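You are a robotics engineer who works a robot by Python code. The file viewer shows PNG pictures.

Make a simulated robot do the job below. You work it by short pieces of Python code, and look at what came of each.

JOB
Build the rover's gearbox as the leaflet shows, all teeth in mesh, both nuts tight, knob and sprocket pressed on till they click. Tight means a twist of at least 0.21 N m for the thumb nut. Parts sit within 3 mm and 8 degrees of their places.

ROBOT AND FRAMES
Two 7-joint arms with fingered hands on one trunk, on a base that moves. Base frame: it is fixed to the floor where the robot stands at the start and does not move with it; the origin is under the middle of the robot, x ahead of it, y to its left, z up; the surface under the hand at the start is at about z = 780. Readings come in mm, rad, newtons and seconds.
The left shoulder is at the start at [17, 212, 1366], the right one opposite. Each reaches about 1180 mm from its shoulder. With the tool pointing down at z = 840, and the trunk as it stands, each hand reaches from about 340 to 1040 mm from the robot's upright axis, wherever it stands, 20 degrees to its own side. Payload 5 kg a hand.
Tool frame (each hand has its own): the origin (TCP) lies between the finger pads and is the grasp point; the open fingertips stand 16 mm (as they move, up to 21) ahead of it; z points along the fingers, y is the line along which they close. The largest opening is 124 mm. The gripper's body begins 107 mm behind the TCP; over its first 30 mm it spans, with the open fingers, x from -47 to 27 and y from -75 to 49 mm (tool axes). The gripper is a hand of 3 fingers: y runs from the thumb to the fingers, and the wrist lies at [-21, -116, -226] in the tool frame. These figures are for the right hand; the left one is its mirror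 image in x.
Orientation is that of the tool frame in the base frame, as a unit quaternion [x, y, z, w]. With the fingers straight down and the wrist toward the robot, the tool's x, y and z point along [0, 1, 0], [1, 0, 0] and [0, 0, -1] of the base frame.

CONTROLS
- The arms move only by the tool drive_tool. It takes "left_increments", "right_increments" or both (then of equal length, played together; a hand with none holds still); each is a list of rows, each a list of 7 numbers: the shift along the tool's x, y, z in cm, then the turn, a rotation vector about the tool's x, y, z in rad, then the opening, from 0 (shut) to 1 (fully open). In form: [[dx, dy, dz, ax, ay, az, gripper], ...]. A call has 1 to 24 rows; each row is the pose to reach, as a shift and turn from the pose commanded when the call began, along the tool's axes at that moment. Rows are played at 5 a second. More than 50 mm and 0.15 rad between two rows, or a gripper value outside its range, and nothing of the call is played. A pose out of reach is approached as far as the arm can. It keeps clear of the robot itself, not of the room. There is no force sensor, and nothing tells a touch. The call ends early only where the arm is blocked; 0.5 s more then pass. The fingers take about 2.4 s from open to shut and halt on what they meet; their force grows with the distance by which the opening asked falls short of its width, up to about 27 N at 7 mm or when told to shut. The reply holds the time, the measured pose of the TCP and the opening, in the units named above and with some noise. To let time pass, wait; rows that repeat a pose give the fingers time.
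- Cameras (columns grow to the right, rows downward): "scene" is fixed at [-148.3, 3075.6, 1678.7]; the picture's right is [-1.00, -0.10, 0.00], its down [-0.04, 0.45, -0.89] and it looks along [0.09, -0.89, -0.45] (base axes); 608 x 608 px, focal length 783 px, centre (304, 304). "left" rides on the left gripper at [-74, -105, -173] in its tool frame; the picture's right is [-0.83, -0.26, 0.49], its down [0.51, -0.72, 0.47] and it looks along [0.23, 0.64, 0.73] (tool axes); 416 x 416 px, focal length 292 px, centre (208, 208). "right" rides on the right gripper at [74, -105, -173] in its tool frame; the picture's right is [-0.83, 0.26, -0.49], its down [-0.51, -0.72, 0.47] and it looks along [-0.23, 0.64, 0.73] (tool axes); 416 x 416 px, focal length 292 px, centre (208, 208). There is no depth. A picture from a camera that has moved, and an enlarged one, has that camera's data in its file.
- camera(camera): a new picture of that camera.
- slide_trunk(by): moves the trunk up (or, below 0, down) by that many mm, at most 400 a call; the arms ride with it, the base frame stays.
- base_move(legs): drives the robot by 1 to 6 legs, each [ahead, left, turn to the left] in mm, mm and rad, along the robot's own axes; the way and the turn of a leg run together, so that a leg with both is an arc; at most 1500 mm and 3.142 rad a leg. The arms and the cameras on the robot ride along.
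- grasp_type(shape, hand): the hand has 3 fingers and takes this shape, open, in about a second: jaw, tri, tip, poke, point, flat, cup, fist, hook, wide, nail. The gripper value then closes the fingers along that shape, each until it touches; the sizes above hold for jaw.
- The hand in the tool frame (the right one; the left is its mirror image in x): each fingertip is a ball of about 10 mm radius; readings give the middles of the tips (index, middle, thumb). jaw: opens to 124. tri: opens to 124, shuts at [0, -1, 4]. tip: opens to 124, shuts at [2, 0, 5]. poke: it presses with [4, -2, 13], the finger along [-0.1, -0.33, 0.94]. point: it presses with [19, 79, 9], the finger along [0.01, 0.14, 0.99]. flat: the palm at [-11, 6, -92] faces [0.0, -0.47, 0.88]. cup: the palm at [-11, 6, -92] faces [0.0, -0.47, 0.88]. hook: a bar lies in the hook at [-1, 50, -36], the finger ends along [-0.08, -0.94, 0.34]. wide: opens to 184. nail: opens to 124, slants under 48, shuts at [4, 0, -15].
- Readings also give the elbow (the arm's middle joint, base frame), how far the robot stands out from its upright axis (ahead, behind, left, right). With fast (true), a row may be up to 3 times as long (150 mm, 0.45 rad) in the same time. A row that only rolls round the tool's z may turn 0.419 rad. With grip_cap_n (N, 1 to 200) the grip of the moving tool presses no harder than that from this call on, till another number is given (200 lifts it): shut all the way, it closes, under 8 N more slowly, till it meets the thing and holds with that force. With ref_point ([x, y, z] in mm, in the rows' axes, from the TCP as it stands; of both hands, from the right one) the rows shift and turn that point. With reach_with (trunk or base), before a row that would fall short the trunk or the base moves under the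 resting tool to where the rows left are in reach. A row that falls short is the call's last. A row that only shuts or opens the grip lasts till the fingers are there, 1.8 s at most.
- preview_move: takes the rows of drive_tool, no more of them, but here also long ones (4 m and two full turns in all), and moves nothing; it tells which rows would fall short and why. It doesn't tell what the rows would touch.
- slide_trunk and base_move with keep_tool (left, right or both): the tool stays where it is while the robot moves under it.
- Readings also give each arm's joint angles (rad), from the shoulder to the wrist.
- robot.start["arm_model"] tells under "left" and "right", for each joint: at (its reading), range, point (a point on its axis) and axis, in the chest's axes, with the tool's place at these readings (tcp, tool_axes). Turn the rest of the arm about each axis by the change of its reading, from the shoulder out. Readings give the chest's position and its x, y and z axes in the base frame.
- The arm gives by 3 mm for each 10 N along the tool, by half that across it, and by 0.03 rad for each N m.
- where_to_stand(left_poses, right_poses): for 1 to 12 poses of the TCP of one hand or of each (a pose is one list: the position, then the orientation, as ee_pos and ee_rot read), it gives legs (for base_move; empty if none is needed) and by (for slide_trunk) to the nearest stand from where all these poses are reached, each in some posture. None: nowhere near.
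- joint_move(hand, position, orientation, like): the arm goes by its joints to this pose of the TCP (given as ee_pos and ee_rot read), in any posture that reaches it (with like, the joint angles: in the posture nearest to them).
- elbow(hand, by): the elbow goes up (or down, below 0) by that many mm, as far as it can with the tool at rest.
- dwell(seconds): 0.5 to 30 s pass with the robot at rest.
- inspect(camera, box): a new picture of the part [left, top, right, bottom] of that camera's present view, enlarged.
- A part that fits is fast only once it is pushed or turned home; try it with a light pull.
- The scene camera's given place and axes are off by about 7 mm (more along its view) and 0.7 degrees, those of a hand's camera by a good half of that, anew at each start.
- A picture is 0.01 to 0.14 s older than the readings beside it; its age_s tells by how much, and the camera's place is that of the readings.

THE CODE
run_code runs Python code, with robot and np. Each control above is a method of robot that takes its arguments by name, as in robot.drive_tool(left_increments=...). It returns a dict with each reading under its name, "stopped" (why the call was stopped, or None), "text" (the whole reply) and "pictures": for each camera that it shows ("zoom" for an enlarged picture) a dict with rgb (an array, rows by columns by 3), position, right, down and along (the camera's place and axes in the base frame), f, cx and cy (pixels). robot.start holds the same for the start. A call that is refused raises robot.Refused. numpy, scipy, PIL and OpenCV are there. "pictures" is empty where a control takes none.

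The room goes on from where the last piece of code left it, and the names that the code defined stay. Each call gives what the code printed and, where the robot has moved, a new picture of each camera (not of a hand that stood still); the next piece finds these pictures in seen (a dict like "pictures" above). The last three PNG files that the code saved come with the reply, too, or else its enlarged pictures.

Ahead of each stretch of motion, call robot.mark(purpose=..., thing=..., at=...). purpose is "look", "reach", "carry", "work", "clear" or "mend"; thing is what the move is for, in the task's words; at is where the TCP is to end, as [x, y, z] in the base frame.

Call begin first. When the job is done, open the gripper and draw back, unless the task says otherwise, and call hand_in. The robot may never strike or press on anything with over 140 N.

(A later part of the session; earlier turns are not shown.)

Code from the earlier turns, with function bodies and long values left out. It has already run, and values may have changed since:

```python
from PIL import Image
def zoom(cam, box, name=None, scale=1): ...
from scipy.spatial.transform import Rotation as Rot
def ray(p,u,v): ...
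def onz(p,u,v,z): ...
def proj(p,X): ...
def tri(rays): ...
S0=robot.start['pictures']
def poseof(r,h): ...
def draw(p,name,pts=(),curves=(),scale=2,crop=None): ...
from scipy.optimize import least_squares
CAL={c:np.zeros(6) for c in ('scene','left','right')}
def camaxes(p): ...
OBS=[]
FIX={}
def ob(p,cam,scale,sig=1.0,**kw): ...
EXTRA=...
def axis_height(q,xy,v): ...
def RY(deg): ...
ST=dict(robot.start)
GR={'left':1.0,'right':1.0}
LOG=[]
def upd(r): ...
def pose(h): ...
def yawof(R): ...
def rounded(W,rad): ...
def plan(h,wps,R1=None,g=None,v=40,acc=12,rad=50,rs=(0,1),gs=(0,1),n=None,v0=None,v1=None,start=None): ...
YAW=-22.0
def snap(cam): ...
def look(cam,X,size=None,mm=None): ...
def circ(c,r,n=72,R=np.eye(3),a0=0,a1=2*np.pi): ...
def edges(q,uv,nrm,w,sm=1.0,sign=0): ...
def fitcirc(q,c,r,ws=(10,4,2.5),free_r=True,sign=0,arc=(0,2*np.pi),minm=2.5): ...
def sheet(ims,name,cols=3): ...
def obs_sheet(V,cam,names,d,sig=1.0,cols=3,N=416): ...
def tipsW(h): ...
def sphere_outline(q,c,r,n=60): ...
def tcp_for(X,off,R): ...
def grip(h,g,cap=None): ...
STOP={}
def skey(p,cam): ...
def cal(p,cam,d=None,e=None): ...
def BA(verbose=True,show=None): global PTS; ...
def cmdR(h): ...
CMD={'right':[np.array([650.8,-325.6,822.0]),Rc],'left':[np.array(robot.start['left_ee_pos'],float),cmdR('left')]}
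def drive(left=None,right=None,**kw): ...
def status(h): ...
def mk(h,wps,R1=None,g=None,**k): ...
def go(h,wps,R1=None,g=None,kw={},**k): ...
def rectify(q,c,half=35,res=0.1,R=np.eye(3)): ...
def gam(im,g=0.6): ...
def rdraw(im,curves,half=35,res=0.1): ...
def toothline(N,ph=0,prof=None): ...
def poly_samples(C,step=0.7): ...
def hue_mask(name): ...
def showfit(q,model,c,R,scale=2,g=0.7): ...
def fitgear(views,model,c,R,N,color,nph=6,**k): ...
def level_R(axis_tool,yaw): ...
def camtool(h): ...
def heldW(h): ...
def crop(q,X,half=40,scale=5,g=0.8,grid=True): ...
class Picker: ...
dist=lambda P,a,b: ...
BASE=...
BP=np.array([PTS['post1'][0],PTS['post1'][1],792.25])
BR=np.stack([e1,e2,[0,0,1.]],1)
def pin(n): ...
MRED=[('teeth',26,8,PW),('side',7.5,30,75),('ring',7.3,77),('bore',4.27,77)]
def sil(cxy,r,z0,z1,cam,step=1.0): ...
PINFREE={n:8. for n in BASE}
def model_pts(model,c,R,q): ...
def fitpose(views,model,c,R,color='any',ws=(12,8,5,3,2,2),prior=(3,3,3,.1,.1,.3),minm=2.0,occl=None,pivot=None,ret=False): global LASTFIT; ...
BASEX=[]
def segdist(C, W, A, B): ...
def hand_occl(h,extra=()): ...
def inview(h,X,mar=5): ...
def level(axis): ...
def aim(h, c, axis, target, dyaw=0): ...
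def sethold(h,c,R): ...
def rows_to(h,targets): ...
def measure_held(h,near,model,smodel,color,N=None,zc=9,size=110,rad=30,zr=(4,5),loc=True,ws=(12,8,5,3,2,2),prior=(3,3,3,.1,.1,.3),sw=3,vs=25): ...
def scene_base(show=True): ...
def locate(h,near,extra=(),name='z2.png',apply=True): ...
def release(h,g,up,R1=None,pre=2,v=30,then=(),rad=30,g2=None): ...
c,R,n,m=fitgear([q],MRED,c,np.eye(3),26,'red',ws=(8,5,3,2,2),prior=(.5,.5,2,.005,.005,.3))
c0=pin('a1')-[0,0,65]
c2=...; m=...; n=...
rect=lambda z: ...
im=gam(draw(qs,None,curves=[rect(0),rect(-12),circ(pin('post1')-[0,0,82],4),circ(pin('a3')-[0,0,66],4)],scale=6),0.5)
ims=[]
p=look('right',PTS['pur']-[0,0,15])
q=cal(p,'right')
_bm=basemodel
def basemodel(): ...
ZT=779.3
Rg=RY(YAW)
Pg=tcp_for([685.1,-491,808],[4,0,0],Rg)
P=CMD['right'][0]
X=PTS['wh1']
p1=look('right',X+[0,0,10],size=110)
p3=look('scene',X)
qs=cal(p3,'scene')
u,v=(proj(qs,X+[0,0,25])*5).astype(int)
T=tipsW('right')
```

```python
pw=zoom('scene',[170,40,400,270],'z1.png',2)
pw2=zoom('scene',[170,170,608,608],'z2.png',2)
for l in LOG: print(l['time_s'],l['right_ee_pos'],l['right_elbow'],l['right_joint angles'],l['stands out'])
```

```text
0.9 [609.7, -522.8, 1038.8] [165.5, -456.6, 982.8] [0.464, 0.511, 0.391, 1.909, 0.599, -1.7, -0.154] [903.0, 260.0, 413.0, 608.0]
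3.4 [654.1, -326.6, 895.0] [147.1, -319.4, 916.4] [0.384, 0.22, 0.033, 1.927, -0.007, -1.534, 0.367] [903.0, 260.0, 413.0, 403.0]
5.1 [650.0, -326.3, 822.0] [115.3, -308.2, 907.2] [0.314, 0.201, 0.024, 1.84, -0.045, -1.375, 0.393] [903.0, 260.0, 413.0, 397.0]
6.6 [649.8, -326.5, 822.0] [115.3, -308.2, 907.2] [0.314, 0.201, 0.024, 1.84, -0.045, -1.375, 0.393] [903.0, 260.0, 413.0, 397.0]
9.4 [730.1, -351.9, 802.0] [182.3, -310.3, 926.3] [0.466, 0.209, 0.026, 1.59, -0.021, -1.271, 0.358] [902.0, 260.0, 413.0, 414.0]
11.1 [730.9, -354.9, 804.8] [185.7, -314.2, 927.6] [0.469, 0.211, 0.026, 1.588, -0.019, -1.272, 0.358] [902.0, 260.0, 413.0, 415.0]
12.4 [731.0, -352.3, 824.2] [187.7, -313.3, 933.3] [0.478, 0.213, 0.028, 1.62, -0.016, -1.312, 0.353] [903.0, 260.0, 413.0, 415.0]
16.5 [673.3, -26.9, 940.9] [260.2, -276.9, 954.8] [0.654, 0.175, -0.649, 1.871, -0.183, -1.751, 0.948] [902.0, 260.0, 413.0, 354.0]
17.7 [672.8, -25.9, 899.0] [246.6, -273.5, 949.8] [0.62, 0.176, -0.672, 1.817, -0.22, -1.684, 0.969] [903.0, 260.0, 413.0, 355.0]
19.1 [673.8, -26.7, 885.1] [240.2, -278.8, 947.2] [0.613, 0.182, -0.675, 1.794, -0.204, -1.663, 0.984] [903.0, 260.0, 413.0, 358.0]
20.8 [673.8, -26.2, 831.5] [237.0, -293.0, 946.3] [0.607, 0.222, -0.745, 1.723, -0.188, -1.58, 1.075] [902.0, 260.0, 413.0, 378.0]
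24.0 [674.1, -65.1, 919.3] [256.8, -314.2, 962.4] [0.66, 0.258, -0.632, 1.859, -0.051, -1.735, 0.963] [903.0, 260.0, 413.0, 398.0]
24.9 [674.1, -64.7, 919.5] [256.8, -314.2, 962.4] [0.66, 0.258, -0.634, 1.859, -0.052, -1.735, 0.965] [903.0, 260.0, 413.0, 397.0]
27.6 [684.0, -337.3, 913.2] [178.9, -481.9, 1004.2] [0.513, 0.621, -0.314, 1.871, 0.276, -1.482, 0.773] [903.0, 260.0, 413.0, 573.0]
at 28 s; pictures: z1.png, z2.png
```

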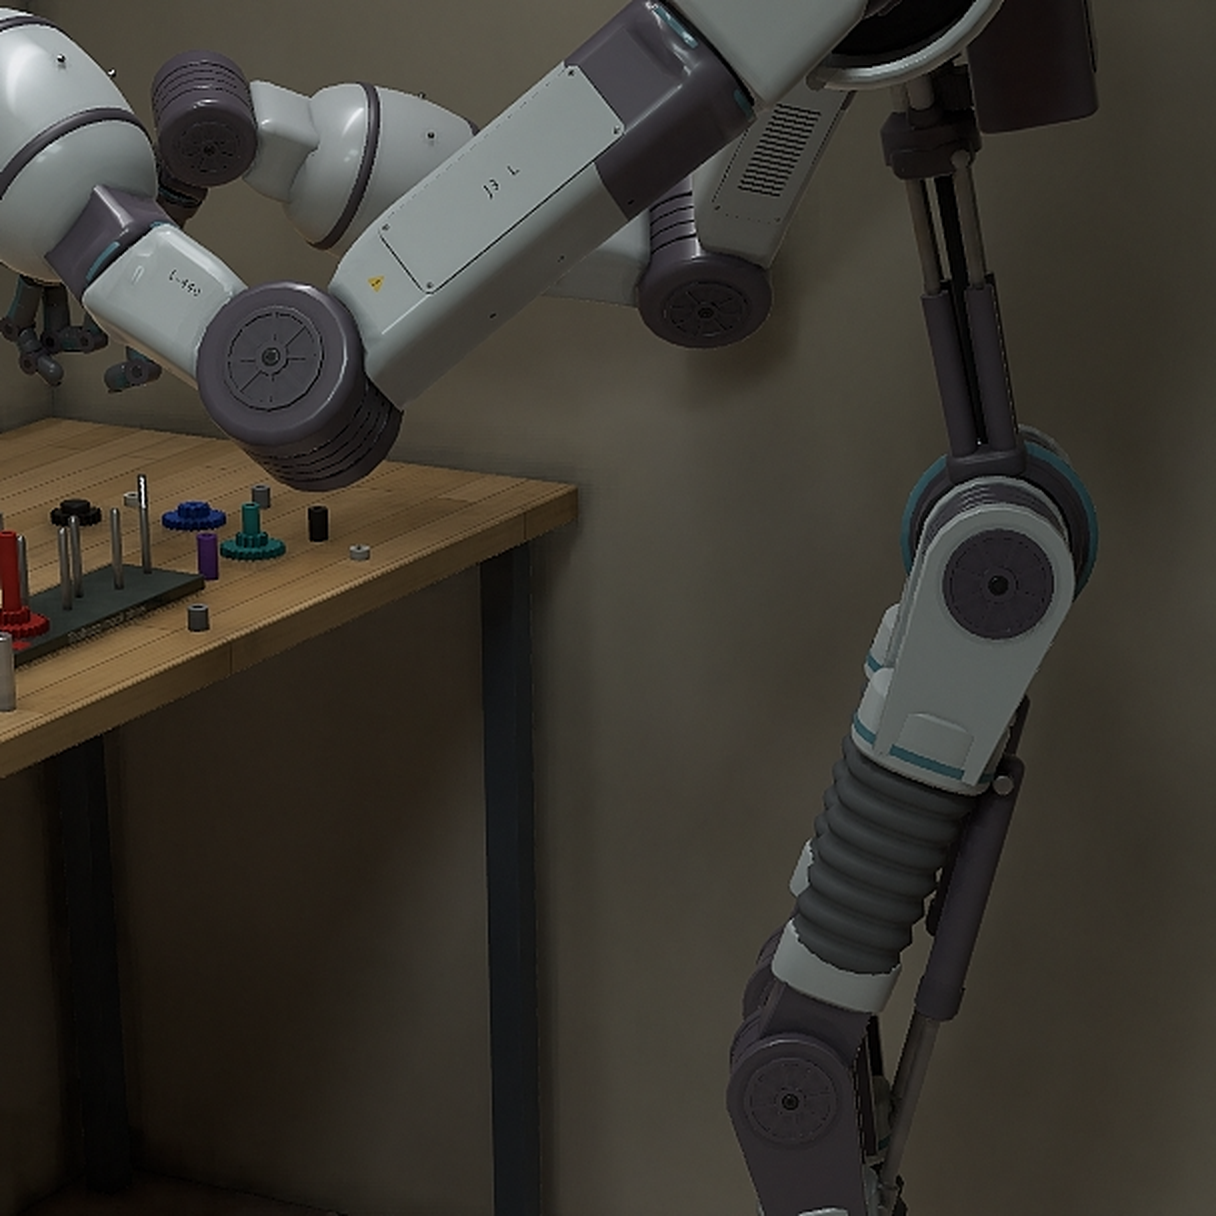

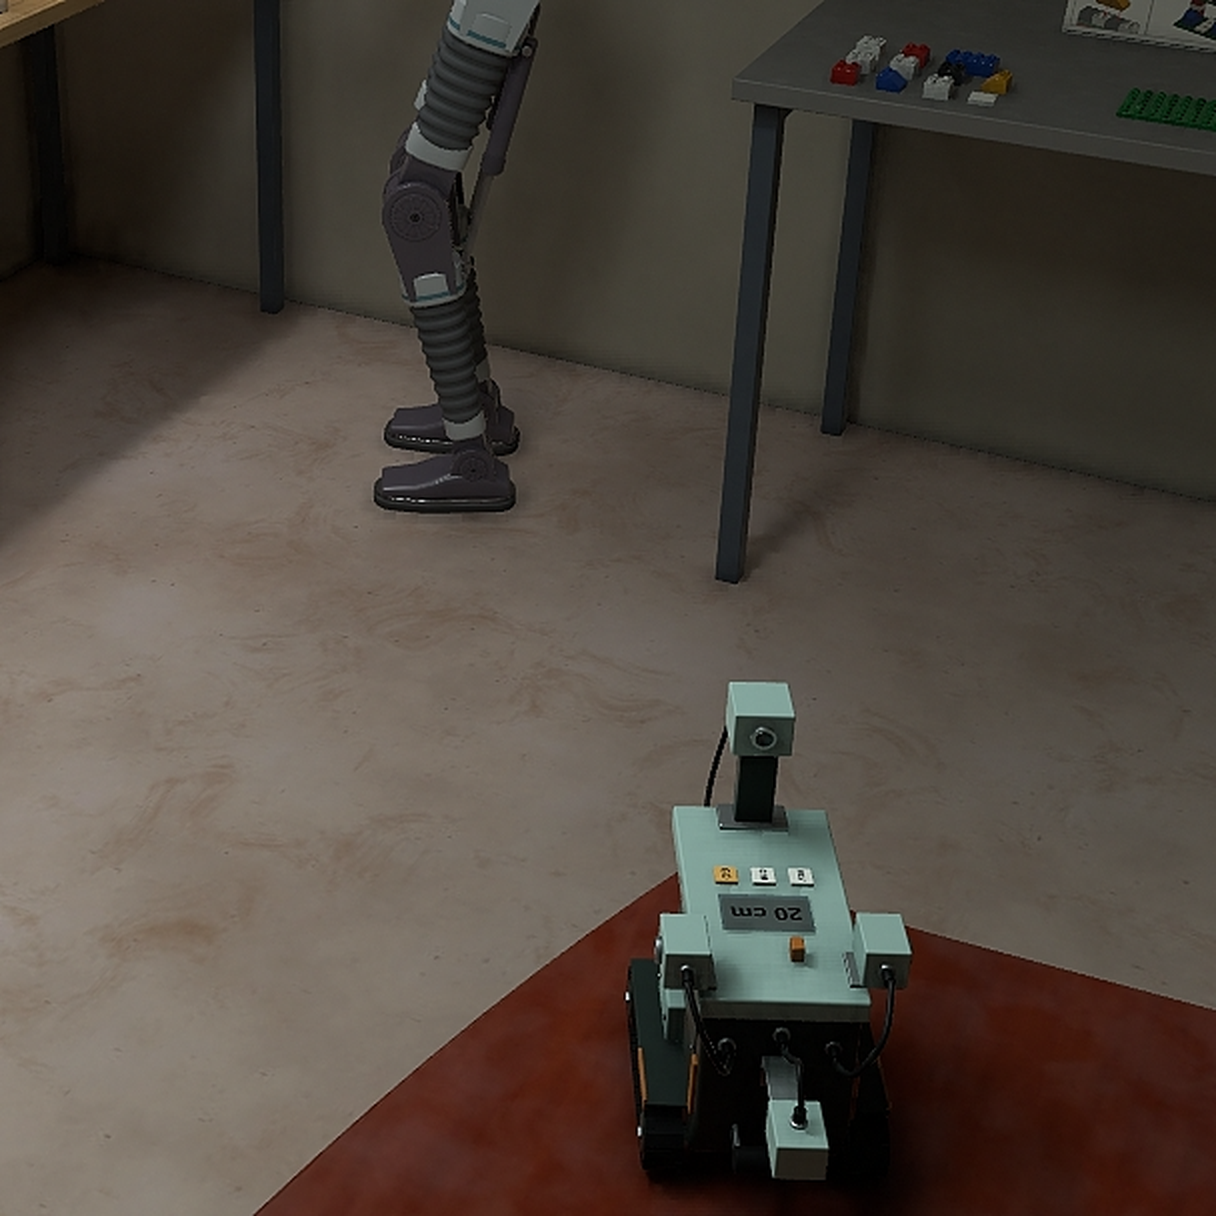

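```python
q=cal(pw2,'scene'); F=[onz(q,u/2,v/2,0) for u,v in((100,262),(330,308),(560,358),(780,407),(1216,501))]; print(np.array(F))
q=cal(pw,'scene'); E=[onz(q,u/2,v/2,ZT) for u,v in((50,418),(400,463),(578,487),(0,742))]; print(np.array(E))
nW=np.array([0.39,0.92,0]); 
A=np.array(F)[:,:2]; d=np.linalg.svd(A-A.mean(0))[2][0]; nW=np.array([-d[1],d[0],0]); nW*=np.sign(nW[1]); dW=A.mean(0)@nW[:2]
print(nW,dW,[e@nW-dW for e in E])
for l in LOG: print(l['time_s'],np.array(l['right_elbow'])@nW-dW)
print(robot.preview_move(right_increments=mk('right',[(682,-480,890),(683.6,-494.7,808)],RY(YAW),0.22))['text'])
```

```text
[[  734.7   -780.43     0.  ]
 [  262.57  -608.93     0.  ]
 [ -169.11  -435.65     0.  ]
 [ -545.53  -279.94     0.  ]
 [-1204.38   -18.65     0.  ]]
[[ 836.68 -811.44  779.3 ]
 [ 476.09 -668.45  779.3 ]
 [ 303.   -595.9   779.3 ]
 [ 629.64  211.61  779.3 ]]
[ 0.37  0.93 -0.  ] -462.7532099772608 [np.float64(15.779318481045664), np.float64(16.174937863542766), np.float64(19.99589108756254), np.float64(891.0420281361178)]
0.9 98.98672097985053
3.4 219.8111423661019
5.1 218.5345184532835
6.6 218.5345184532835
9.4 241.2159285147405
11.1 238.83920804576695
12.4 240.41151912349835
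16.5 300.918371402444
17.7 299.07981654286357
19.1 291.79793282364363
20.8 277.4160242185639
24.0 264.98099404342145
24.9 264.98099404342145
27.6 80.38575168242005
every row is in reach
right fingertips at the last pose, as now bent (base frame): [[712.0, -503.0, 820.0], [672.0, -504.0, 867.0], [653.0, -479.0, 822.0]]
at 28 s; pictures: scene
```

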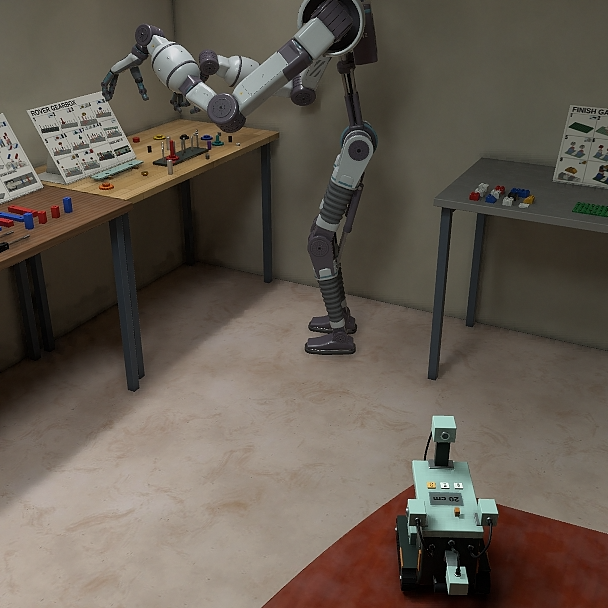

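```python
AM=robot.start['arm_model']
def fk(h,q):
    m=AM[h]; R=np.eye(3); t=np.zeros(3); pts=[];ax=[]
    for i in range(7):
        a=R@np.array(m['axis'][i]); p=R@np.array(m['point'][i])+t; pts.append(p); ax.append(a)
        Ri=Rot.from_rotvec(a/np.linalg.norm(a)*(q[i]-m['at'][i])).as_matrix(); R=Ri@R; t=Ri@(t-p)+p
    return R@np.array(m['tcp'])+t, R@np.array(m['tool_axes']).T, np.array(pts), np.array(ax)
def chest(l=None):
    l=l or ST; return np.array(l['chest position']),np.array(l['chest axes']).T
def simik(h,q,path,ch,w=np.ones(7),qmin2=0.175):
    C,A=ch; q=np.array(q,float); out=[]
    for X,R in path:
        for it in range(30):
            p,Rt,pts,ax=fk(h,q); e=np.r_[(A.T@(X-C)-p)/1000,Rot.from_matrix(A.T@R@Rt.T).as_rotvec()]
            if np.linalg.norm(e)<1e-4: break
            J=np.vstack([np.cross(ax,(p-pts)/1000).T,ax.T]); e*=min(1,0.02/np.linalg.norm(e))
            W=np.diag(w); dq=W@J.T@np.linalg.solve(J@W@J.T+1e-6*np.eye(6),e)
            if q[1]+dq[1]<qmin2 and dq[1]<0:
                w2=w.copy(); w2[1]=1e-4; W=np.diag(w2); dq=W@J.T@np.linalg.solve(J@W@J.T+1e-6*np.eye(6),e)
            q+=dq
        out.append((q.copy(),C+A@pts[3]))
    return out
def lin(Pa,Ra,Pb,Rb,n=10):
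    rv=Rot.from_matrix(Rb@Ra.T).as_rotvec()
    return [(np.array(Pa)+(np.array(Pb)-Pa)*t,Rot.from_rotvec(rv*t).as_matrix()@Ra) for t in np.linspace(0,1,n+1)[1:]]
for a,b in zip(LOG[:-1],LOG[1:]):
    Pa,Ra=poseof(a,'right');Pb,Rb=poseof(b,'right')
    if np.linalg.norm(Pa-Pb)<30: continue
    o=simik('right',a['right_joint angles'],lin(Pa,Ra,Pb,Rb),chest(b))[-1]
    print(b['time_s'],o[0],b['right_joint angles'],o[1],b['right_elbow'])
```

```text
3.4 [ 0.39  0.18  0.06  1.93 -0.04 -1.53  0.32] [0.384, 0.22, 0.033, 1.927, -0.007, -1.534, 0.367] [ 147.65 -297.86  913.64] [147.1, -319.4, 916.4]
5.1 [ 0.31  0.2   0.02  1.84 -0.04 -1.37  0.4 ] [0.314, 0.201, 0.024, 1.84, -0.045, -1.375, 0.393] [ 113.96 -308.68  907.27] [115.3, -308.2, 907.2]
9.4 [ 0.47  0.22  0.02  1.58 -0.02 -1.27  0.37] [0.466, 0.209, 0.026, 1.59, -0.021, -1.271, 0.358] [ 182.29 -314.54  928.79] [182.3, -310.3, 926.3]
16.5 [ 0.66  0.18 -0.66  1.87 -0.18 -1.75  0.95] [0.654, 0.175, -0.649, 1.871, -0.183, -1.751, 0.948] [ 259.98 -274.62  958.71] [260.2, -276.9, 954.8]
17.7 [ 0.62  0.18 -0.68  1.82 -0.21 -1.69  0.98] [0.62, 0.176, -0.672, 1.817, -0.22, -1.684, 0.969] [ 244.81 -275.87  950.05] [246.6, -273.5, 949.8]
20.8 [ 0.57  0.19 -0.69  1.72 -0.23 -1.56  1.03] [0.607, 0.222, -0.745, 1.723, -0.188, -1.58, 1.075] [ 223.45 -278.35  940.09] [237.0, -293.0, 946.3]
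24.0 [ 0.67  0.26 -0.64  1.86 -0.04 -1.73  0.97] [0.66, 0.258, -0.632, 1.859, -0.051, -1.735, 0.963] [ 259.41 -316.53  966.56] [256.8, -314.2, 962.4]
27.6 [ 0.52  0.62 -0.32  1.87  0.27 -1.48  0.78] [0.513, 0.621, -0.314, 1.871, 0.276, -1.482, 0.773] [ 180.33 -480.41 1003.93] [178.9, -481.9, 1004.2]
at 28 s; pictures: none, as the robot has not moved
```

```python
fw=np.array([np.cos(np.radians(YAW)),np.sin(np.radians(YAW)),0]); lf=np.array([-fw[1],fw[0],0])
Rz=lambda d:Rot.from_euler('z',d,degrees=True).as_matrix()
C0,A0=chest()
seq=[('wh1',783),('a2',860),('yel',803),('a2',825),('gr2',795),('a3',860),('blue',803),('a3',835),('bk2',800),('a4',860),('pur',810),('a5',850),('teal',803),('a5',850),('so2',825),('post2',850),('bk1',800),('a2',860),('gr1',795),('a3',860),('wh2',783),('a4',860),('nut2',790),('post2',870),('spr',800),('a5',880),('knob',795),('a1',880)]
for L,Fw,hd in ((200,0,-22),(260,0,-22),(260,40,-22),(320,30,-22),(260,0,-10)):
    B=lf*L+fw*Fw; ch=(B+Rz(hd)@C0,Rz(hd)@A0); q=ST['right_joint angles']
    p,Rt,_,_=fk('right',q); Pa=ch[0]+ch[1]@p; Ra=ch[1]@Rt; out=[]
    for n,z in seq:
        X=(pin(n) if n in BASE else PTS[n]).copy(); X[2]=z
        o=simik('right',q,lin(Pa,Ra,X,RY(YAW),6),ch); q=o[-1][0]; Pa,Ra=X,RY(YAW)
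        out.append((n,int(min(e@nW-dW for _,e in o)),round(q[3],1)))
    print(L,Fw,hd,sorted(out,key=lambda t:t[1])[:5],'min elbow bend',min(o[2] for o in out))
    ql=ST['left_joint angles']; p,Rt,pts,_=fk('left',ql)
    sc=cal(S0['scene'],'scene'); print('  left riding: elbow',ch[0]+ch[1]@pts[3],proj(sc,ch[0]+ch[1]@pts[3]),'tcp',ch[0]+ch[1]@p)
    o=simik('left',ql,lin(ch[0]+ch[1]@p,ch[1]@Rt,pose('left')[0],pose('left')[1]),ch)[-1]; print('  left kept: elbow',o[1],proj(sc,o[1]))
print(proj(sc,np.array([pin('post1')+[0,0,20],pin('post2')+[0,0,20],pin('a1')-[0,0,66]])))
```

```text
200 0 -22 [('wh2', 103, np.float64(2.0)), ('spr', 103, np.float64(1.3)), ('post2', 104, np.float64(1.9)), ('bk2', 110, np.float64(1.8)), ('a5', 117, np.float64(2.0))] min elbow bend 0.3
  left riding: elbow [ 543.85  346.27 1066.46] [178.69 113.72] tcp [ 857.12  -30.79 1068.83]
  left kept: elbow [ 508.33  418.31 1028.21] [184.6  129.62]
260 0 -22 [('wh2', 137, np.float64(1.9)), ('post2', 144, np.float64(1.9)), ('bk2', 146, np.float64(1.8)), ('spr', 146, np.float64(1.2)), ('a4', 159, np.float64(1.9))] min elbow bend 0.3
  left riding: elbow [ 566.33  401.9  1066.46] [168.56 117.08] tcp [ 879.59   24.84 1068.83]
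  left kept: elbow [ 532.36  430.61 1027.08] [176.97 130.61]
260 40 -22 [('wh2', 123, np.float64(2.0)), ('bk2', 131, np.float64(1.9)), ('a4', 144, np.float64(2.0)), ('a4', 151, np.float64(2.0)), ('gr2', 154, np.float64(1.5))] min elbow bend 0.7
  left riding: elbow [ 603.42  386.91 1066.46] [159.19 115.86] tcp [ 916.68    9.85 1068.83]
  left kept: elbow [ 555.84  430.41 1014.24] [170.58 134.11]
320 30 -22 [('wh2', 165, np.float64(1.9)), ('bk2', 175, np.float64(1.8)), ('a4', 183, np.float64(2.0)), ('a4', 191, np.float64(2.0)), ('teal', 204, np.float64(1.8))] min elbow bend 0.6
  left riding: elbow [ 616.62  446.29 1066.46] [150.94 119.62] tcp [ 929.88   69.23 1068.83]
  left kept: elbow [ 572.03  440.57 1018.52] [165.17 133.47]
260 0 -10 [('wh2', 101, np.float64(2.0)), ('bk2', 108, np.float64(1.9)), ('a4', 117, np.float64(2.0)), ('a4', 125, np.float64(2.0)), ('gr2', 132, np.float64(1.5))] min elbow bend 0.7
  left riding: elbow [ 522.64  495.88 1066.46] [174.41 123.66] tcp [ 907.46  192.19 1068.83]
  left kept: elbow [ 515.86  443.6  1054.36] [180.27 123.71]
[[162.06 137.65]
 [196.59 125.11]
 [172.71 159.68]]
at 28 s; pictures: none, as the robot has not moved
```

```python
ql=cal(S0['left'],'left'); o,d=ray(ql,359,22.5); t=(PTS['lcorn']@lf-o@lf)/(d@lf); X=o+d*t; print('leaflet top corner',X,X@fw,PTS['lcorn']@fw)
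print('brown leg',onz(sc,133,390,0),'grey table leg',onz(sc,432,379,0))
B=lf*310+fw*30; th=np.radians(YAW); V=np.array([[np.sin(th),-(1-np.cos(th))],[1-np.cos(th),np.sin(th)]])/th
leg=np.linalg.solve(V,B[:2]); print(B,leg)
for t in (0,.25,.5,.75,1):
    a=th*t+1e-9; Vt=np.array([[np.sin(a),-(1-np.cos(a))],[1-np.cos(a),np.sin(a)]])/a; b=np.r_[Vt@leg*t,0]; Rr=Rz(np.degrees(a))
    print(t,'elbow-wall',(b+Rr@np.array(ST['right_elbow']))@nW-dW,'left tips fw',(b+Rr@np.array([900,110,1055]))@fw,'right tcp',b+Rr@pose('right')[0])
```

```text
leaflet top corner [ 976.07 -128.78 1048.25] 953.2439249639716 810.5772331328727
brown leg [764.81 498.03   0.  ] grey table leg [-425.68  296.59    0.  ]
[143.94 276.19   0.  ] [ 89.15 300.42]
0 elbow-wall 80.38575202597201 left tips fw 793.2587433952223 right tcp [ 684.  -337.3  913.2]
0.25 elbow-wall 127.46765644857385 left tips fw 827.9763916709219 right tcp [ 674.38 -327.38  913.2 ]
0.5 elbow-wall 178.29753283863067 left tips fw 862.5506727829311 right tcp [ 665.75 -316.59  913.2 ]
0.75 elbow-wall 232.40735986030336 left tips fw 896.6632404677559 right tcp [ 658.19 -305.02  913.2 ]
1 elbow-wall 289.29891569359654 left tips fw 929.9999997359622 right tcp [ 651.78 -292.78  913.2 ]
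at 28 s; pictures: none, as the robot has not moved
```

```python
B=lf*310+fw*0; leg=np.linalg.solve(V,B[:2]); print(leg)
robot.mark(purpose='mend',thing='stand clear of the wall',at=(B+Rz(YAW)@pose('right')[0]).tolist())
r=upd(robot.base_move(legs=[[float(leg[0]),float(leg[1]),float(th)]])); print(r['text'])
def resync(*hs):
    for h in hs: CMD[h]=[pose(h)[0],cmdR(h)]; status(h)
resync('left','right'); print(np.array(ST['right_elbow'])@nW-dW)
```

```text
[ 59.52 306.18]
time_s: 31.3
left_ee_pos: [897.9, 75.0, 1071.2]
left_ee_rot: [0.828, 0.561, 0.0, 0.0]
left_opening: 123.5
left_shape: jaw
left_fingertips: [[-9.5, 71.1, 3.6], [16.6, 71.5, 4.9], [-0.4, -72.5, 2.1]]
left_joint angles: [0.99, 0.276, -0.525, 1.627, 0.321, -1.63, 0.522]
left_elbow: [581.3, 450.0, 1069.4]
right_ee_pos: [622.3, -279.8, 913.6]
right_ee_rot: [0.919, 0.395, 0.004, -0.003]
right_opening: 43.4
right_shape: nail
right_fingertips: [[2.8, 31.8, -15.1], [-13.4, -4.0, -56.7], [2.4, -32.1, -16.0]]
right_joint angles: [0.513, 0.621, -0.314, 1.871, 0.274, -1.482, 0.773]
right_elbow: [104.1, -229.4, 1004.9]
trunk travel left (down, up): [-549.0, 15.0]
robot x, y, heading: [115.0, 287.2, -0.375]
stands out: [902.0, 260.0, 412.0, 575.0]
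chest position: [111.3, 288.5, 1370.0]
chest axes: [[0.9139, -0.3648, -0.1781], [0.3708, 0.9287, 0.0005], [0.1652, -0.0664, 0.984]]
left t 31.3 P [ 897.9   75.  1071.2] err [0. 0. 0.] yaw -21.76 z-axis [0. 0.] open 123.5 tips [[-9.5, 71.1, 3.6], [16.6, 71.5, 4.9], [-0.4, -72.5, 2.1]]
right t 31.3 P [ 622.3 -279.8  913.6] err [0. 0. 0.] yaw -43.48 z-axis [5.  8.7] open 43.4 tips [[2.8, 31.8, -15.1], [-13.4, -4.0, -56.7], [2.4, -32.1, -16.0]]
287.69690559029806
at 31 s; pictures: scene, right, left
```

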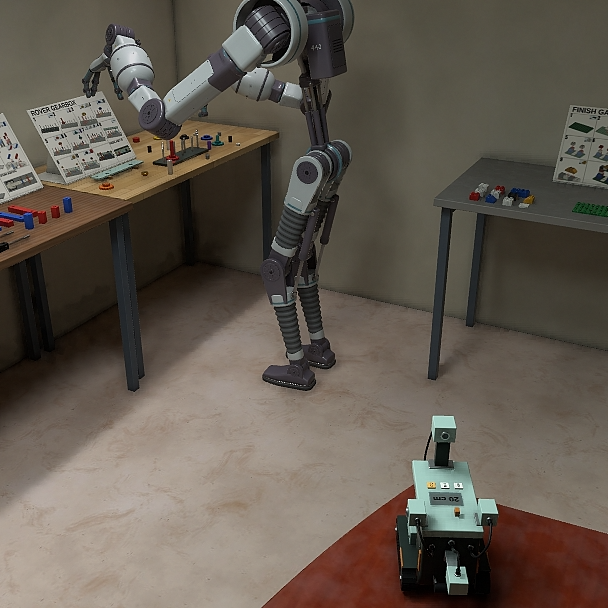

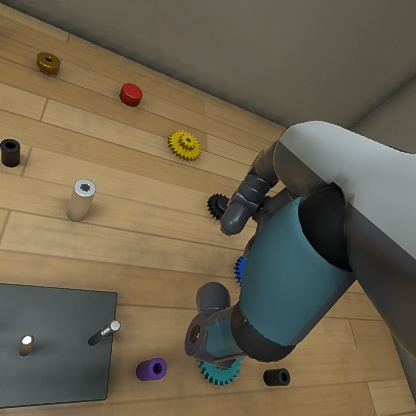

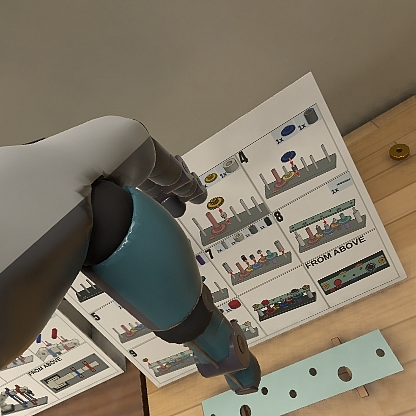

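```python
snap('right'); snap('left')
names=['so2','bk1','nut2','knob','yel','pur','bk2','post2','a5']
V5={n:look('right',PTS[n]) for n in names}
namesL=['nut2','h7','h6','h5','h4','h3','h2']
V6={n:look('left',PTS[n]) for n in namesL}
pk1=Picker([(V5[n],'right',n,PTS[n]) for n in names],70,3,3,'z1.png')
pk2=Picker([(V6[n],'left',n,PTS[n]) for n in namesL],50,4,4,'z2.png')
```

```text
at 31 s; pictures: z1.png, z2.png
```

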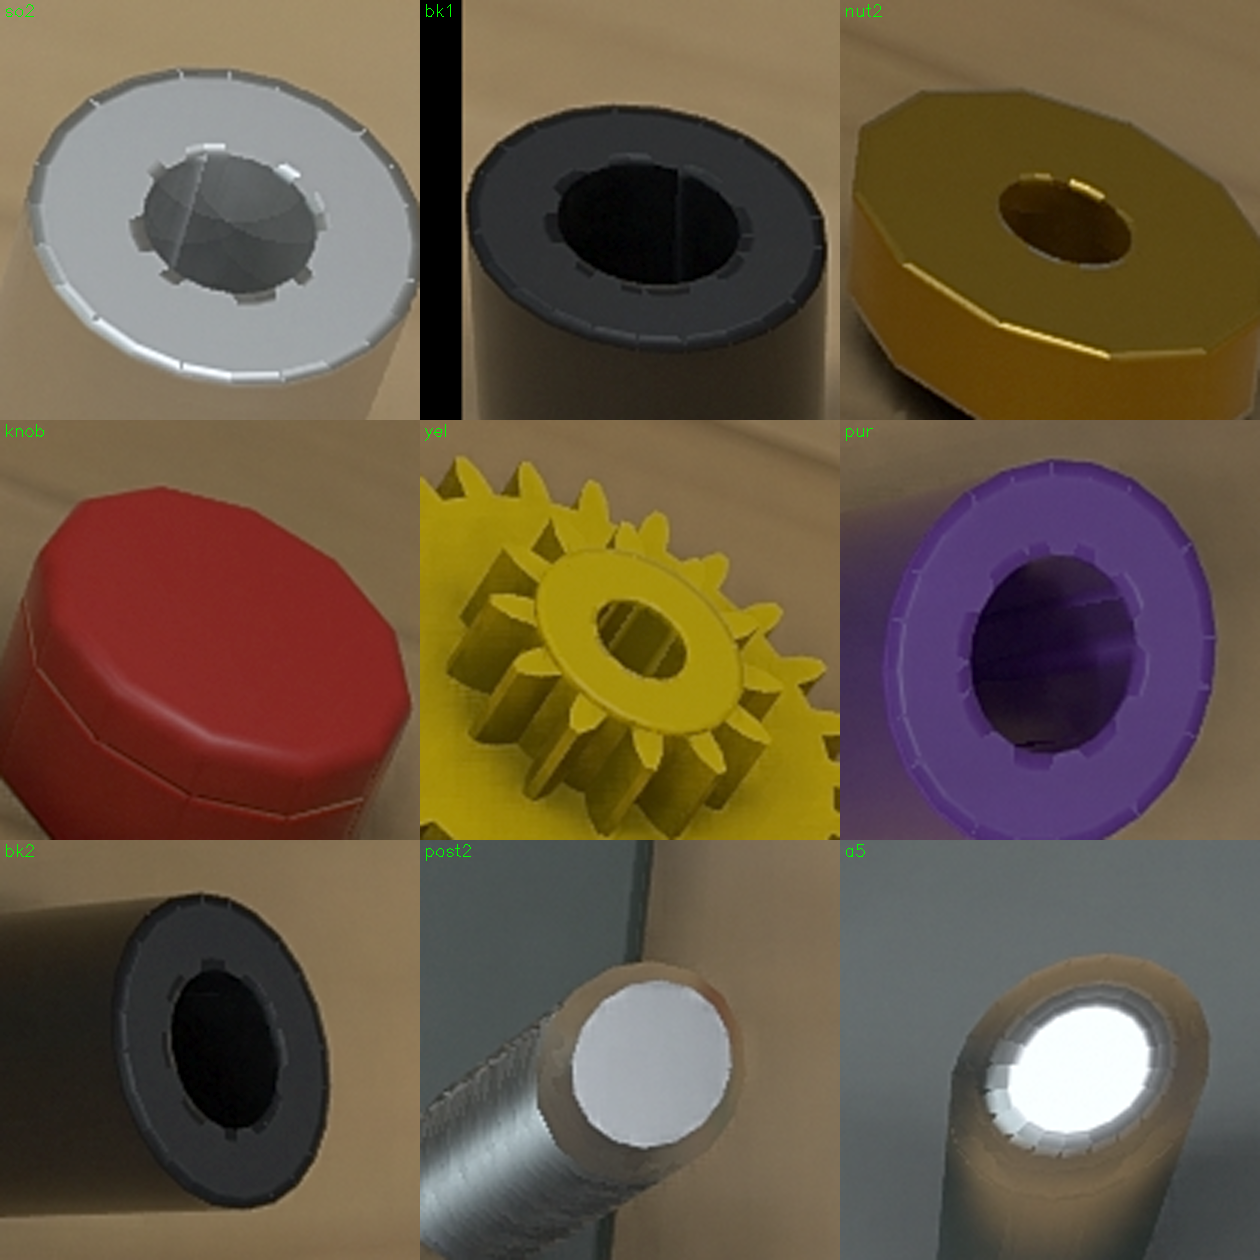

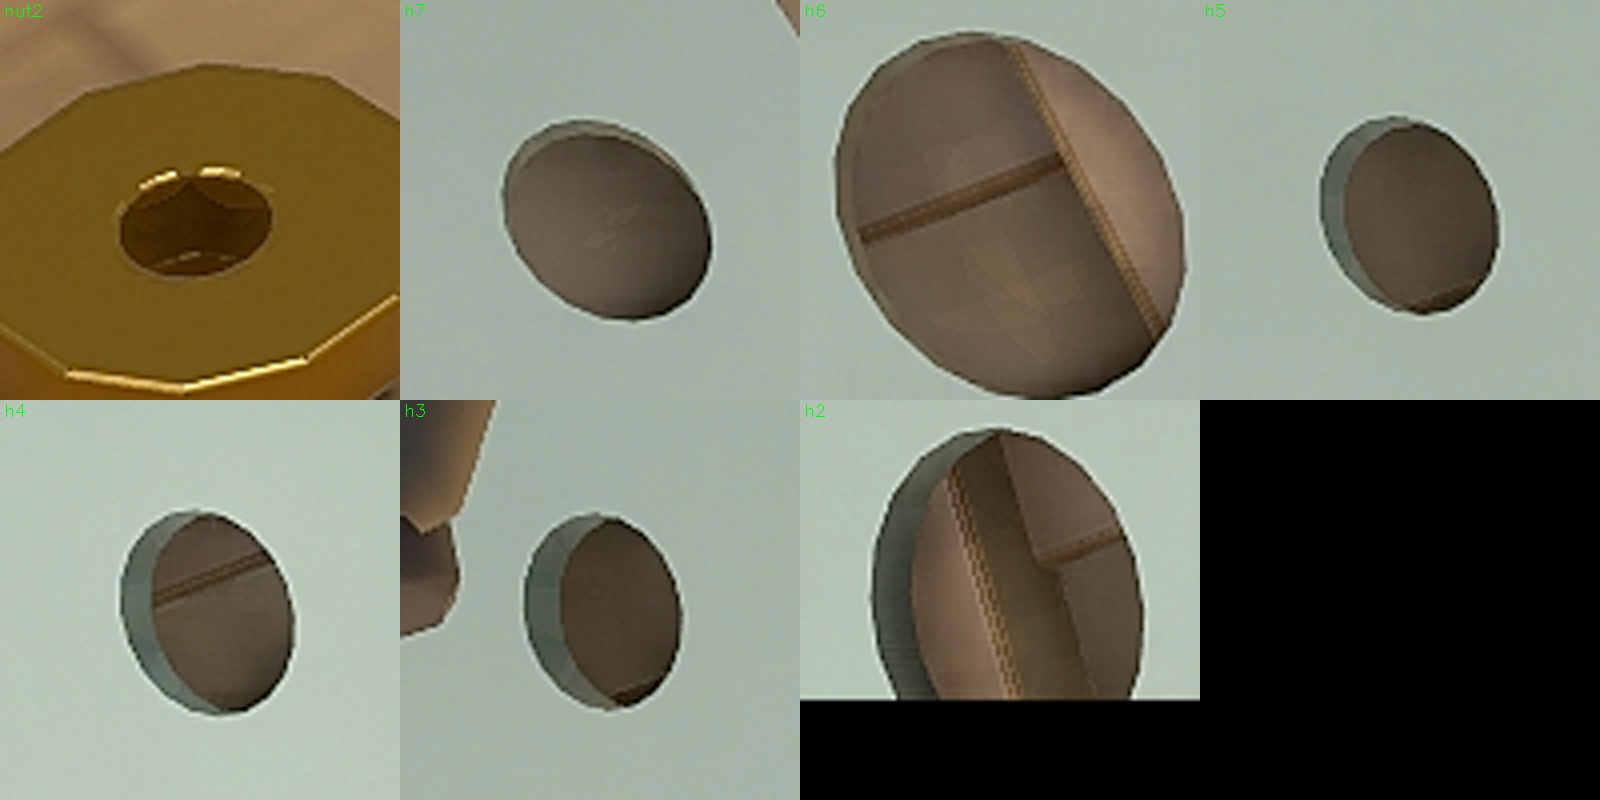

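```python
pk1.add([(230,221),(648,225),(1065,222),(222,630),(641,639),(1054,654),(225,1049),(651,1063),(1079,1069)],0.7)
pk2.add([(196,225),(607,220),(1010,216),(1409,216),(207,613),(603,611)],0.6)
import inspect as _i
_se=np.array([.7,.7,.5,.002,.002,.002])
def BA(verbose=True,show=None):
    global PTS
    names=sorted({o[2] for o in OBS}); ni={n:i for i,n in enumerate(names)}
    X0=[PTS[n] if n in PTS else tri([ray(cal(o[0],o[1]),o[3],o[4]) for o in OBS if o[2]==n])[0] for n in names]
    cams=['scene','left','right']; keys=sorted({skey(o[0],o[1]) for o in OBS if o[1]!='scene'}); ki={k:i for i,k in enumerate(keys)}
    sig={'scene':np.array([5,5,10,.008,.008,.008]),'left':np.array([3,3,3,.005,.005,.005]),'right':np.array([3,3,3,.005,.005,.005])}
    se=_se; K=len(keys); o0=18+6*K
    M=np.array([camaxes(o[0]) for o in OBS]); C=np.array([o[0]['position'] for o in OBS]); F=np.array([o[0]['f'] for o in OBS]); PP=np.array([[o[0]['cx'],o[0]['cy']] for o in OBS])
    UV=np.array([o[3:5] for o in OBS]); SG=np.array([o[5] for o in OBS]); ci=np.array([cams.index(o[1]) for o in OBS]); kk=np.array([ki.get(skey(o[0],o[1]),K) for o in OBS]); pi=np.array([ni[o[2]] for o in OBS])
    def res(x):
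        D=x[:18].reshape(3,6); E=np.vstack([x[18:o0].reshape(-1,6),np.zeros(6)]); X=x[o0:].reshape(-1,3); P=dict(zip(names,X))
        d=D[ci]+E[kk]; Y=np.einsum('nji,nj->ni',M,X[pi]-C)-d[:,:3]; Y=Rot.from_rotvec(d[:,3:]).inv().apply(Y)
        r=[((PP+F[:,None]*Y[:,:2]/Y[:,2:]-UV)/SG[:,None]).ravel()]
        r+=[D[i]/sig[c] for i,c in enumerate(cams)]+[(E[:K]/se).ravel()]
        for n,(Xf,s) in FIX.items():
            if n in P: r.append((P[n]-Xf)/s)
        for e in EXTRA: r.append(np.array(e(P)))
        return np.concatenate(r)
    x0=np.concatenate([CAL[c] for c in cams]+[STOP.get(k,np.zeros(6)) for k in keys]+X0)
    s=least_squares(res,x0,x_scale=np.concatenate([sig[c] for c in cams]+[se]*K+[np.ones(3*len(names))]),loss='soft_l1',f_scale=2)
    for i,c in enumerate(cams): CAL[c]=s.x[6*i:6*i+6]
    for i,k in enumerate(keys): STOP[k]=s.x[18+6*i:24+6*i]
    PTS.update(zip(names,s.x[o0:].reshape(-1,3)))
    sd=np.sqrt(np.diag(np.linalg.pinv(s.jac.T@s.jac,hermitian=True,rcond=1e-14)))
    if verbose:
        for i,c in enumerate(cams): print(c,CAL[c][:3],CAL[c][3:]*1000,'sd',sd[6*i:6*i+3],sd[6*i+3:6*i+6]*1000)
        for k in keys[-12:]: print(k[0],np.array(k[1:4]),STOP[k][:3],STOP[k][3:]*1000)
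        print({n:np.round(PTS[n],1).tolist() for n in names if show is None or n in show})
        r=s.fun[:2*len(OBS)].reshape(-1,2)
        print('rms',np.sqrt((r**2).mean()),[(OBS[i][1],OBS[i][2],r[i]) for i in range(len(OBS)) if abs(r[i]).max()>2])
# fingertips seen by the right camera at the second stop tie the camera to its hand
BA()
def refit_base():
    global BP,BR
    A=np.array([BASE[n] for n in BASE],float); Bw=np.array([PTS[n] for n in BASE]); a=A-A.mean(0); b=Bw-Bw.mean(0)
    t=np.arctan2((a[:,0]*b[:,1]-a[:,1]*b[:,0]).sum(),(a[:,:2]*b[:,:2]).sum()); BR=Rot.from_euler('z',t).as_matrix(); BP=Bw.mean(0)-BR@A.mean(0)
    print(BP,np.degrees(t)+90,np.abs(np.array([pin(n) for n in BASE])-Bw).max())
refit_base()
```

```text
scene [ 2.57 -1.82 -0.61] [ 9.98  4.59 -2.23] sd [4.07 2.84 5.6 ] [0.77 1.14 1.25]
left [-0.85  1.79 -5.07] [-0.39  3.15 -5.04] sd [1.66 1.52 1.07] [2.69 2.76 2.14]
right [-1.08 -0.53 -4.19] [-2.73 -3.16 -6.57] sd [1.06 0.83 1.17] [1.37 1.53 1.53]
left [ 703.3   20.2 1243.2] [ 0.11  0.24 -0.  ] [-0.8   0.2  -0.39]
left [ 772.9   45.4 1243.7] [-0.16 -0.14 -0.11] [ 0.73  0.28 -0.34]
right [ 504.7 -450.1 1211.2] [-0.09  0.2  -0.16] [-0.18  0.35 -2.32]
right [ 580.9 -218.   992.9] [ 0.75 -0.2  -0.52] [ 0.15 -0.56  1.22]
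right [ 584.5 -220.1 1068. ] [0.5  0.2  0.48] [ 0.19  0.2  -0.39]
right [ 590.1   83.8 1106.6] [-0.4  -0.22  0.42] [-0.04  0.59 -1.24]
right [ 596.2 -155.6 1086. ] [-0.25 -0.48 -0.18] [-0.38 -1.06  0.32]
right [ 659.5 -245.3  975.7] [-0.49  0.48 -0.13] [-0.17 -0.03  1.27]
{'a1': [677.1, -28.7, 858.2], 'a2': [677.2, -67.6, 858.2], 'a3': [650.1, -95.3, 858.2], 'a4': [650.0, -134.0, 858.2], 'a5': [623.1, -161.9, 858.2], 'bk1': [815.5, -179.9, 806.1], 'bk2': [500.4, -386.8, 806.0], 'blue': [616.7, -426.0, 797.1], 'cornA': [749.8, 14.7, 792.2], 'gr1': [545.6, -99.9, 797.1], 'gr2': [570.8, -493.9, 797.1], 'h1': [903.1, 250.7, 797.1], 'h2': [877.4, 208.3, 797.1], 'h3': [877.5, 169.0, 797.0], 'h4': [850.4, 141.3, 797.0], 'h5': [850.1, 102.6, 797.0], 'h6': [823.0, 74.9, 797.1], 'h7': [810.7, 25.6, 797.1], 'knob': [923.1, -346.6, 795.5], 'lcorn': [843.5, -75.4, 783.6], 'lm': [878.4, 109.5, 1064.7], 'lt': [734.5, 92.6, 1067.2], 'nut1': [741.0, 162.6, 793.5], 'nut2': [965.7, -243.5, 793.5], 'org': [840.7, 334.9, 797.2], 'pcA': [827.6, 4.6, 797.0], 'pcB': [783.5, 22.5, 797.1], 'post1': [702.6, 15.3, 874.2], 'post2': [610.9, -211.2, 874.2], 'pur': [568.5, -251.8, 815.1], 'red': [652.6, -327.6, 856.2], 'redB': [732.2, -352.8, 856.3], 'rt': [538.1, -523.2, 1036.5], 'so1': [647.3, 129.9, 835.0], 'so2': [743.4, -229.9, 835.0], 'spr': [719.8, -422.4, 796.5], 'teal': [548.5, -337.5, 820.2], 'wh1': [684.4, -490.7, 788.1], 'wh2': [455.1, -329.7, 788.1], 'yel': [832.0, -407.6, 797.1]}
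rms 0.5245315789698498 [('right', 'red', array([-2.66,  0.67])), ('right', 'knob', array([-0.28,  2.87]))]
[702.69  15.24 792.22] -22.06057460504796 0.19033007278471814
at 31 s; pictures: none, as the robot has not moved
```

```python
def elbow_path(h,rows):
    P,R=CMD[h]; path=[(P+R@np.array(r[:3])*10,R@Rot.from_rotvec(r[3:6]).as_matrix()) for r in rows]
    return simik(h,ST[h+'_joint angles'],path,chest())
_drive=drive
def drive(left=None,right=None,**kw):
    if right is not None:
        d=min(e@nW-dW for _,e in elbow_path('right',right))
        assert d>125,('elbow too near the wall',d)
    r=_drive(left=left,right=right,**kw); return r
def status(h):
    P,R=pose(h); print(h,'t',ST['time_s'],'P',P,'err',P-CMD[h][0],'yaw %.2f'%yawof(R),'z-axis',np.round(R[:2,2]*1000,1),'open',ST[h+'_opening'],'tips',ST[h+'_fingertips'],'elbow-wall %.0f'%(np.array(ST['right_elbow'])@nW-dW))
GR['right']=0.36
Rg=RY(YAW); Pg=tcp_for([684.4,-490.7,795],[3.5,0,0],Rg)
robot.mark(purpose='reach',thing='white spacer',at=[Pg[0],Pg[1],775])
go('right',[(Pg[0],Pg[1],880),Pg],Rg,0.22,v=36,acc=11,rad=60,gs=(0,0.7),rs=(0,0.75))
def views(h,X,r=8,size=110,dz=10,name='z1.png',extra=()):
    snap(h); snap('scene'); X=np.array(X,float)
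    p1=look(h,X+[0,0,dz],size=size); p3=look('scene',X); qs=cal(p3,'scene'); u,v=(proj(qs,X+[0,0,25])*5).astype(int); T=tipsW(h)
    sheet([gam(draw(cal(p1,h),None,curves=[circ(X,r)]+list(extra),scale=2),.7),gam(draw(qs,None,curves=[sphere_outline(qs,t,10) for t in T],scale=5)[v-400:v+400,u-350:u+350])],name,2)
    return p1,p3
p1,p3=views('right',PTS['wh1'])
```

```text
right t 34.0 P [ 683.  -492.3  793.9] err [-0.09  1.65 -1.1 ] yaw -22.18 z-axis [1.7 1.1] open 27.3 tips [[4.3, 24.2, -14.0], [-13.4, -4.0, -56.7], [3.4, -24.2, -16.1]] elbow-wall 288
at 34 s; pictures: scene, right, z1.png
```

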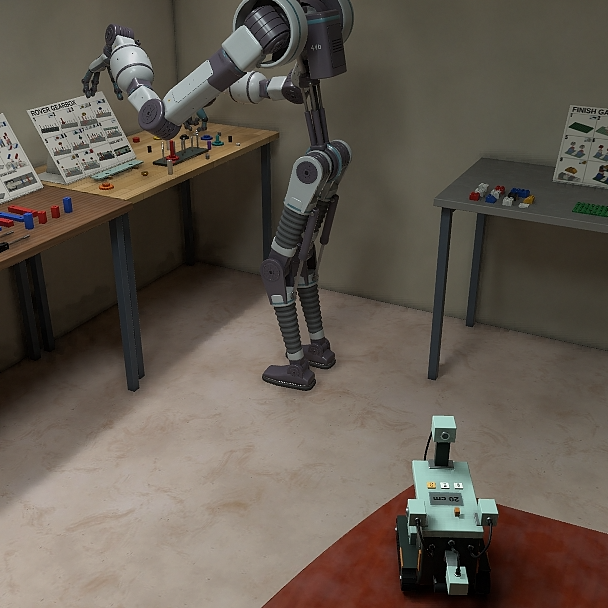

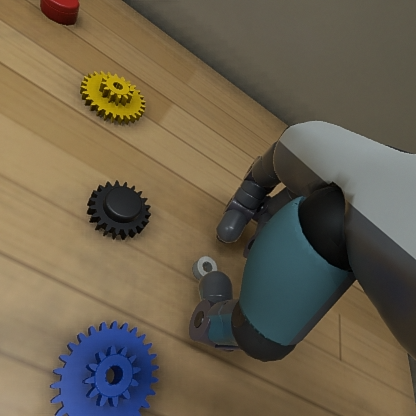

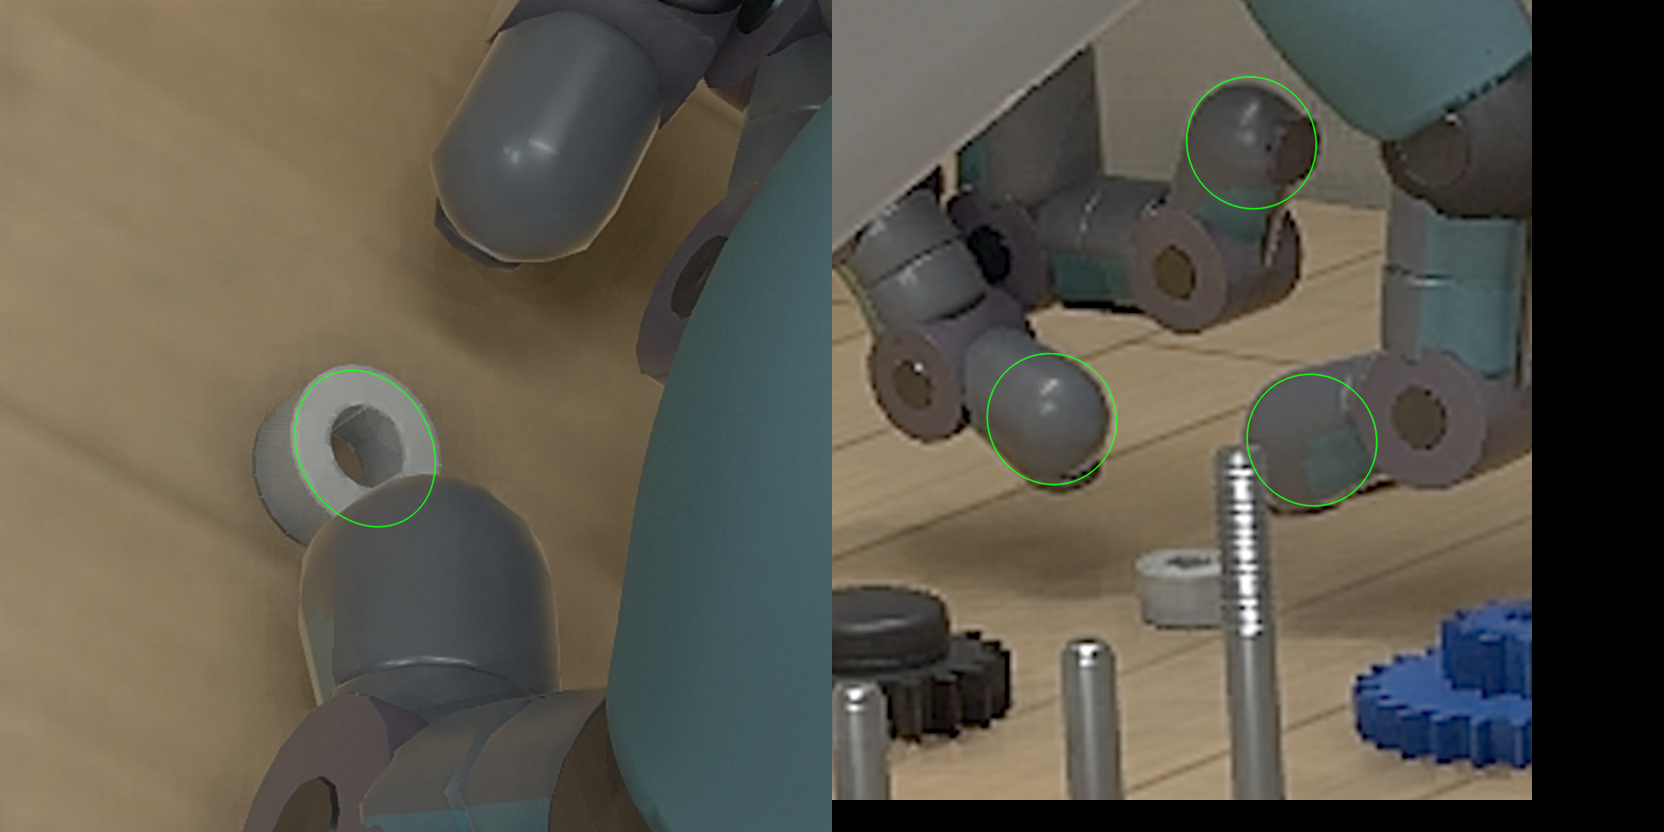

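```python
q=cal(p1,'right'); X=PTS['wh1']
c,r,ok=fitcirc(q,X,4.27,ws=(6,3,2)); print(c,r,ok)
c2,r2,ok=fitcirc(q,c,8.2,ws=(4,3,2),arc=(np.radians(-90),np.radians(60))); print(c2,r2,ok)
for nm,p,X in (('pur',V5['pur'],PTS['pur']),('bk2',V5['bk2'],PTS['bk2']),('so2',V5['so2'],PTS['so2'])):
    qq=cal(p,'right'); print(nm,fitcirc(qq,X,4.27,ws=(5,3,2))[1:],fitcirc(qq,X,8.3 if nm!='so2' else 9.8,ws=(5,3,2))[1:])
def spacer_model(H,r=8.5): return [('bore',4.27,H),('back',r-0.1,H-0.2),('side',r,0.8,H-0.6),('front',r-0.1,0.3)]
MW=spacer_model(9)
cc,R,n,m=fitpose([q],MW,c-[0,0,9],np.eye(3),ws=(5,3,2,2),prior=(2,2,.05,.001,.001,.001),occl=lambda q,W:segdist(q['position'],W,tipsW('right')[2],tipsW('right')[2]-fw*20)<11); print(cc,n,m)
P,Rt=pose('right'); print('in tool',Rt.T@(cc-P))
sheet([showfit(q,MW,cc,R,3)[400:1000,250:850]],'z1.png')
```

```text
[ 684.59 -490.83  788.12] 4.223775403040518 0.9111111111111111
[ 684.58 -490.8   788.12] 8.416707485674554 1.0
pur (np.float64(4.237680424324914), np.float64(1.0)) (np.float64(8.50544950422743), np.float64(1.0))
bk2 (np.float64(4.242492789748641), np.float64(1.0)) (np.float64(8.318940896696702), np.float64(0.7777777777777778))
so2 (np.float64(4.351597872752917), np.float64(0.8888888888888888)) (np.float64(9.410885037568326), np.float64(0.9222222222222223))
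[ 684.61 -490.85  779.12] 79 87
in tool [ 1.93  0.93 14.79]
at 34 s; pictures: z1.png
```

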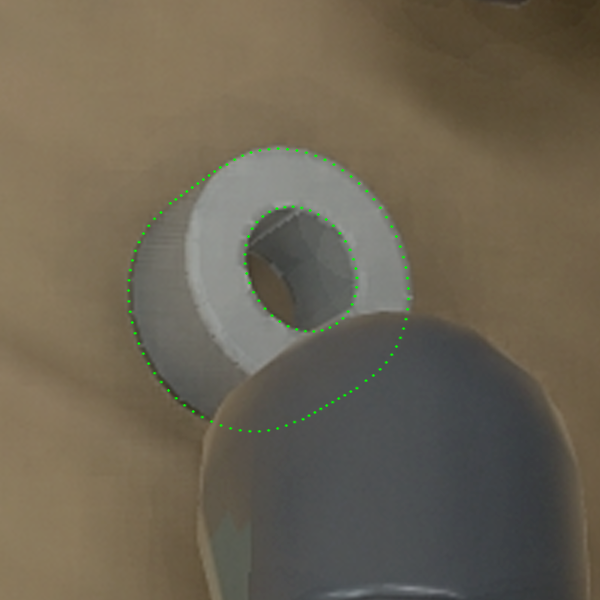

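```python
def fit_tip(q,h,i,dirn,half=75,r=9.85):
    P,Rt=camtool(h); t=np.array(ST[h+'_fingertips'][i],float); z=t[2]
    for w in (10,5,3):
        c=P+Rt@t; C=sphere_outline(q,c,r,90); d=(C-C.mean(0))/r; ax=Rt@np.array(dirn,float); v=c-q['position']; v/=np.linalg.norm(v); ax=ax-v*(ax@v); ax/=np.linalg.norm(ax)
        k=d@ax>np.cos(np.radians(half)); uv=proj(q,C[k]); nr=uv-proj(q,c); nr/=np.linalg.norm(nr,axis=1)[:,None]
        e,m=edges(q,uv,nr,w); e=e[m>2]; rays=np.array([ray(q,*x)[1] for x in e])
        f=lambda x:(np.linalg.norm(np.cross(rays,P+Rt@np.r_[x,z]-q['position']),axis=1)-r)*q['f']/200
        s=least_squares(f,t[:2],loss='cauchy',f_scale=w/3); t[:2]=s.x
    return t,(abs(s.fun)<1.5).mean()
print(fit_tip(q,'right',0,[0,-1,0.6]),fit_tip(q,'right',2,[0,1,0.3]))
```

```text
(array([  2.34,  26.43, -14.  ]), np.float64(0.8947368421052632)) (array([  1.36, -21.57, -16.1 ]), np.float64(0.8529411764705882))
at 34 s; pictures: none, as the robot has not moved
```

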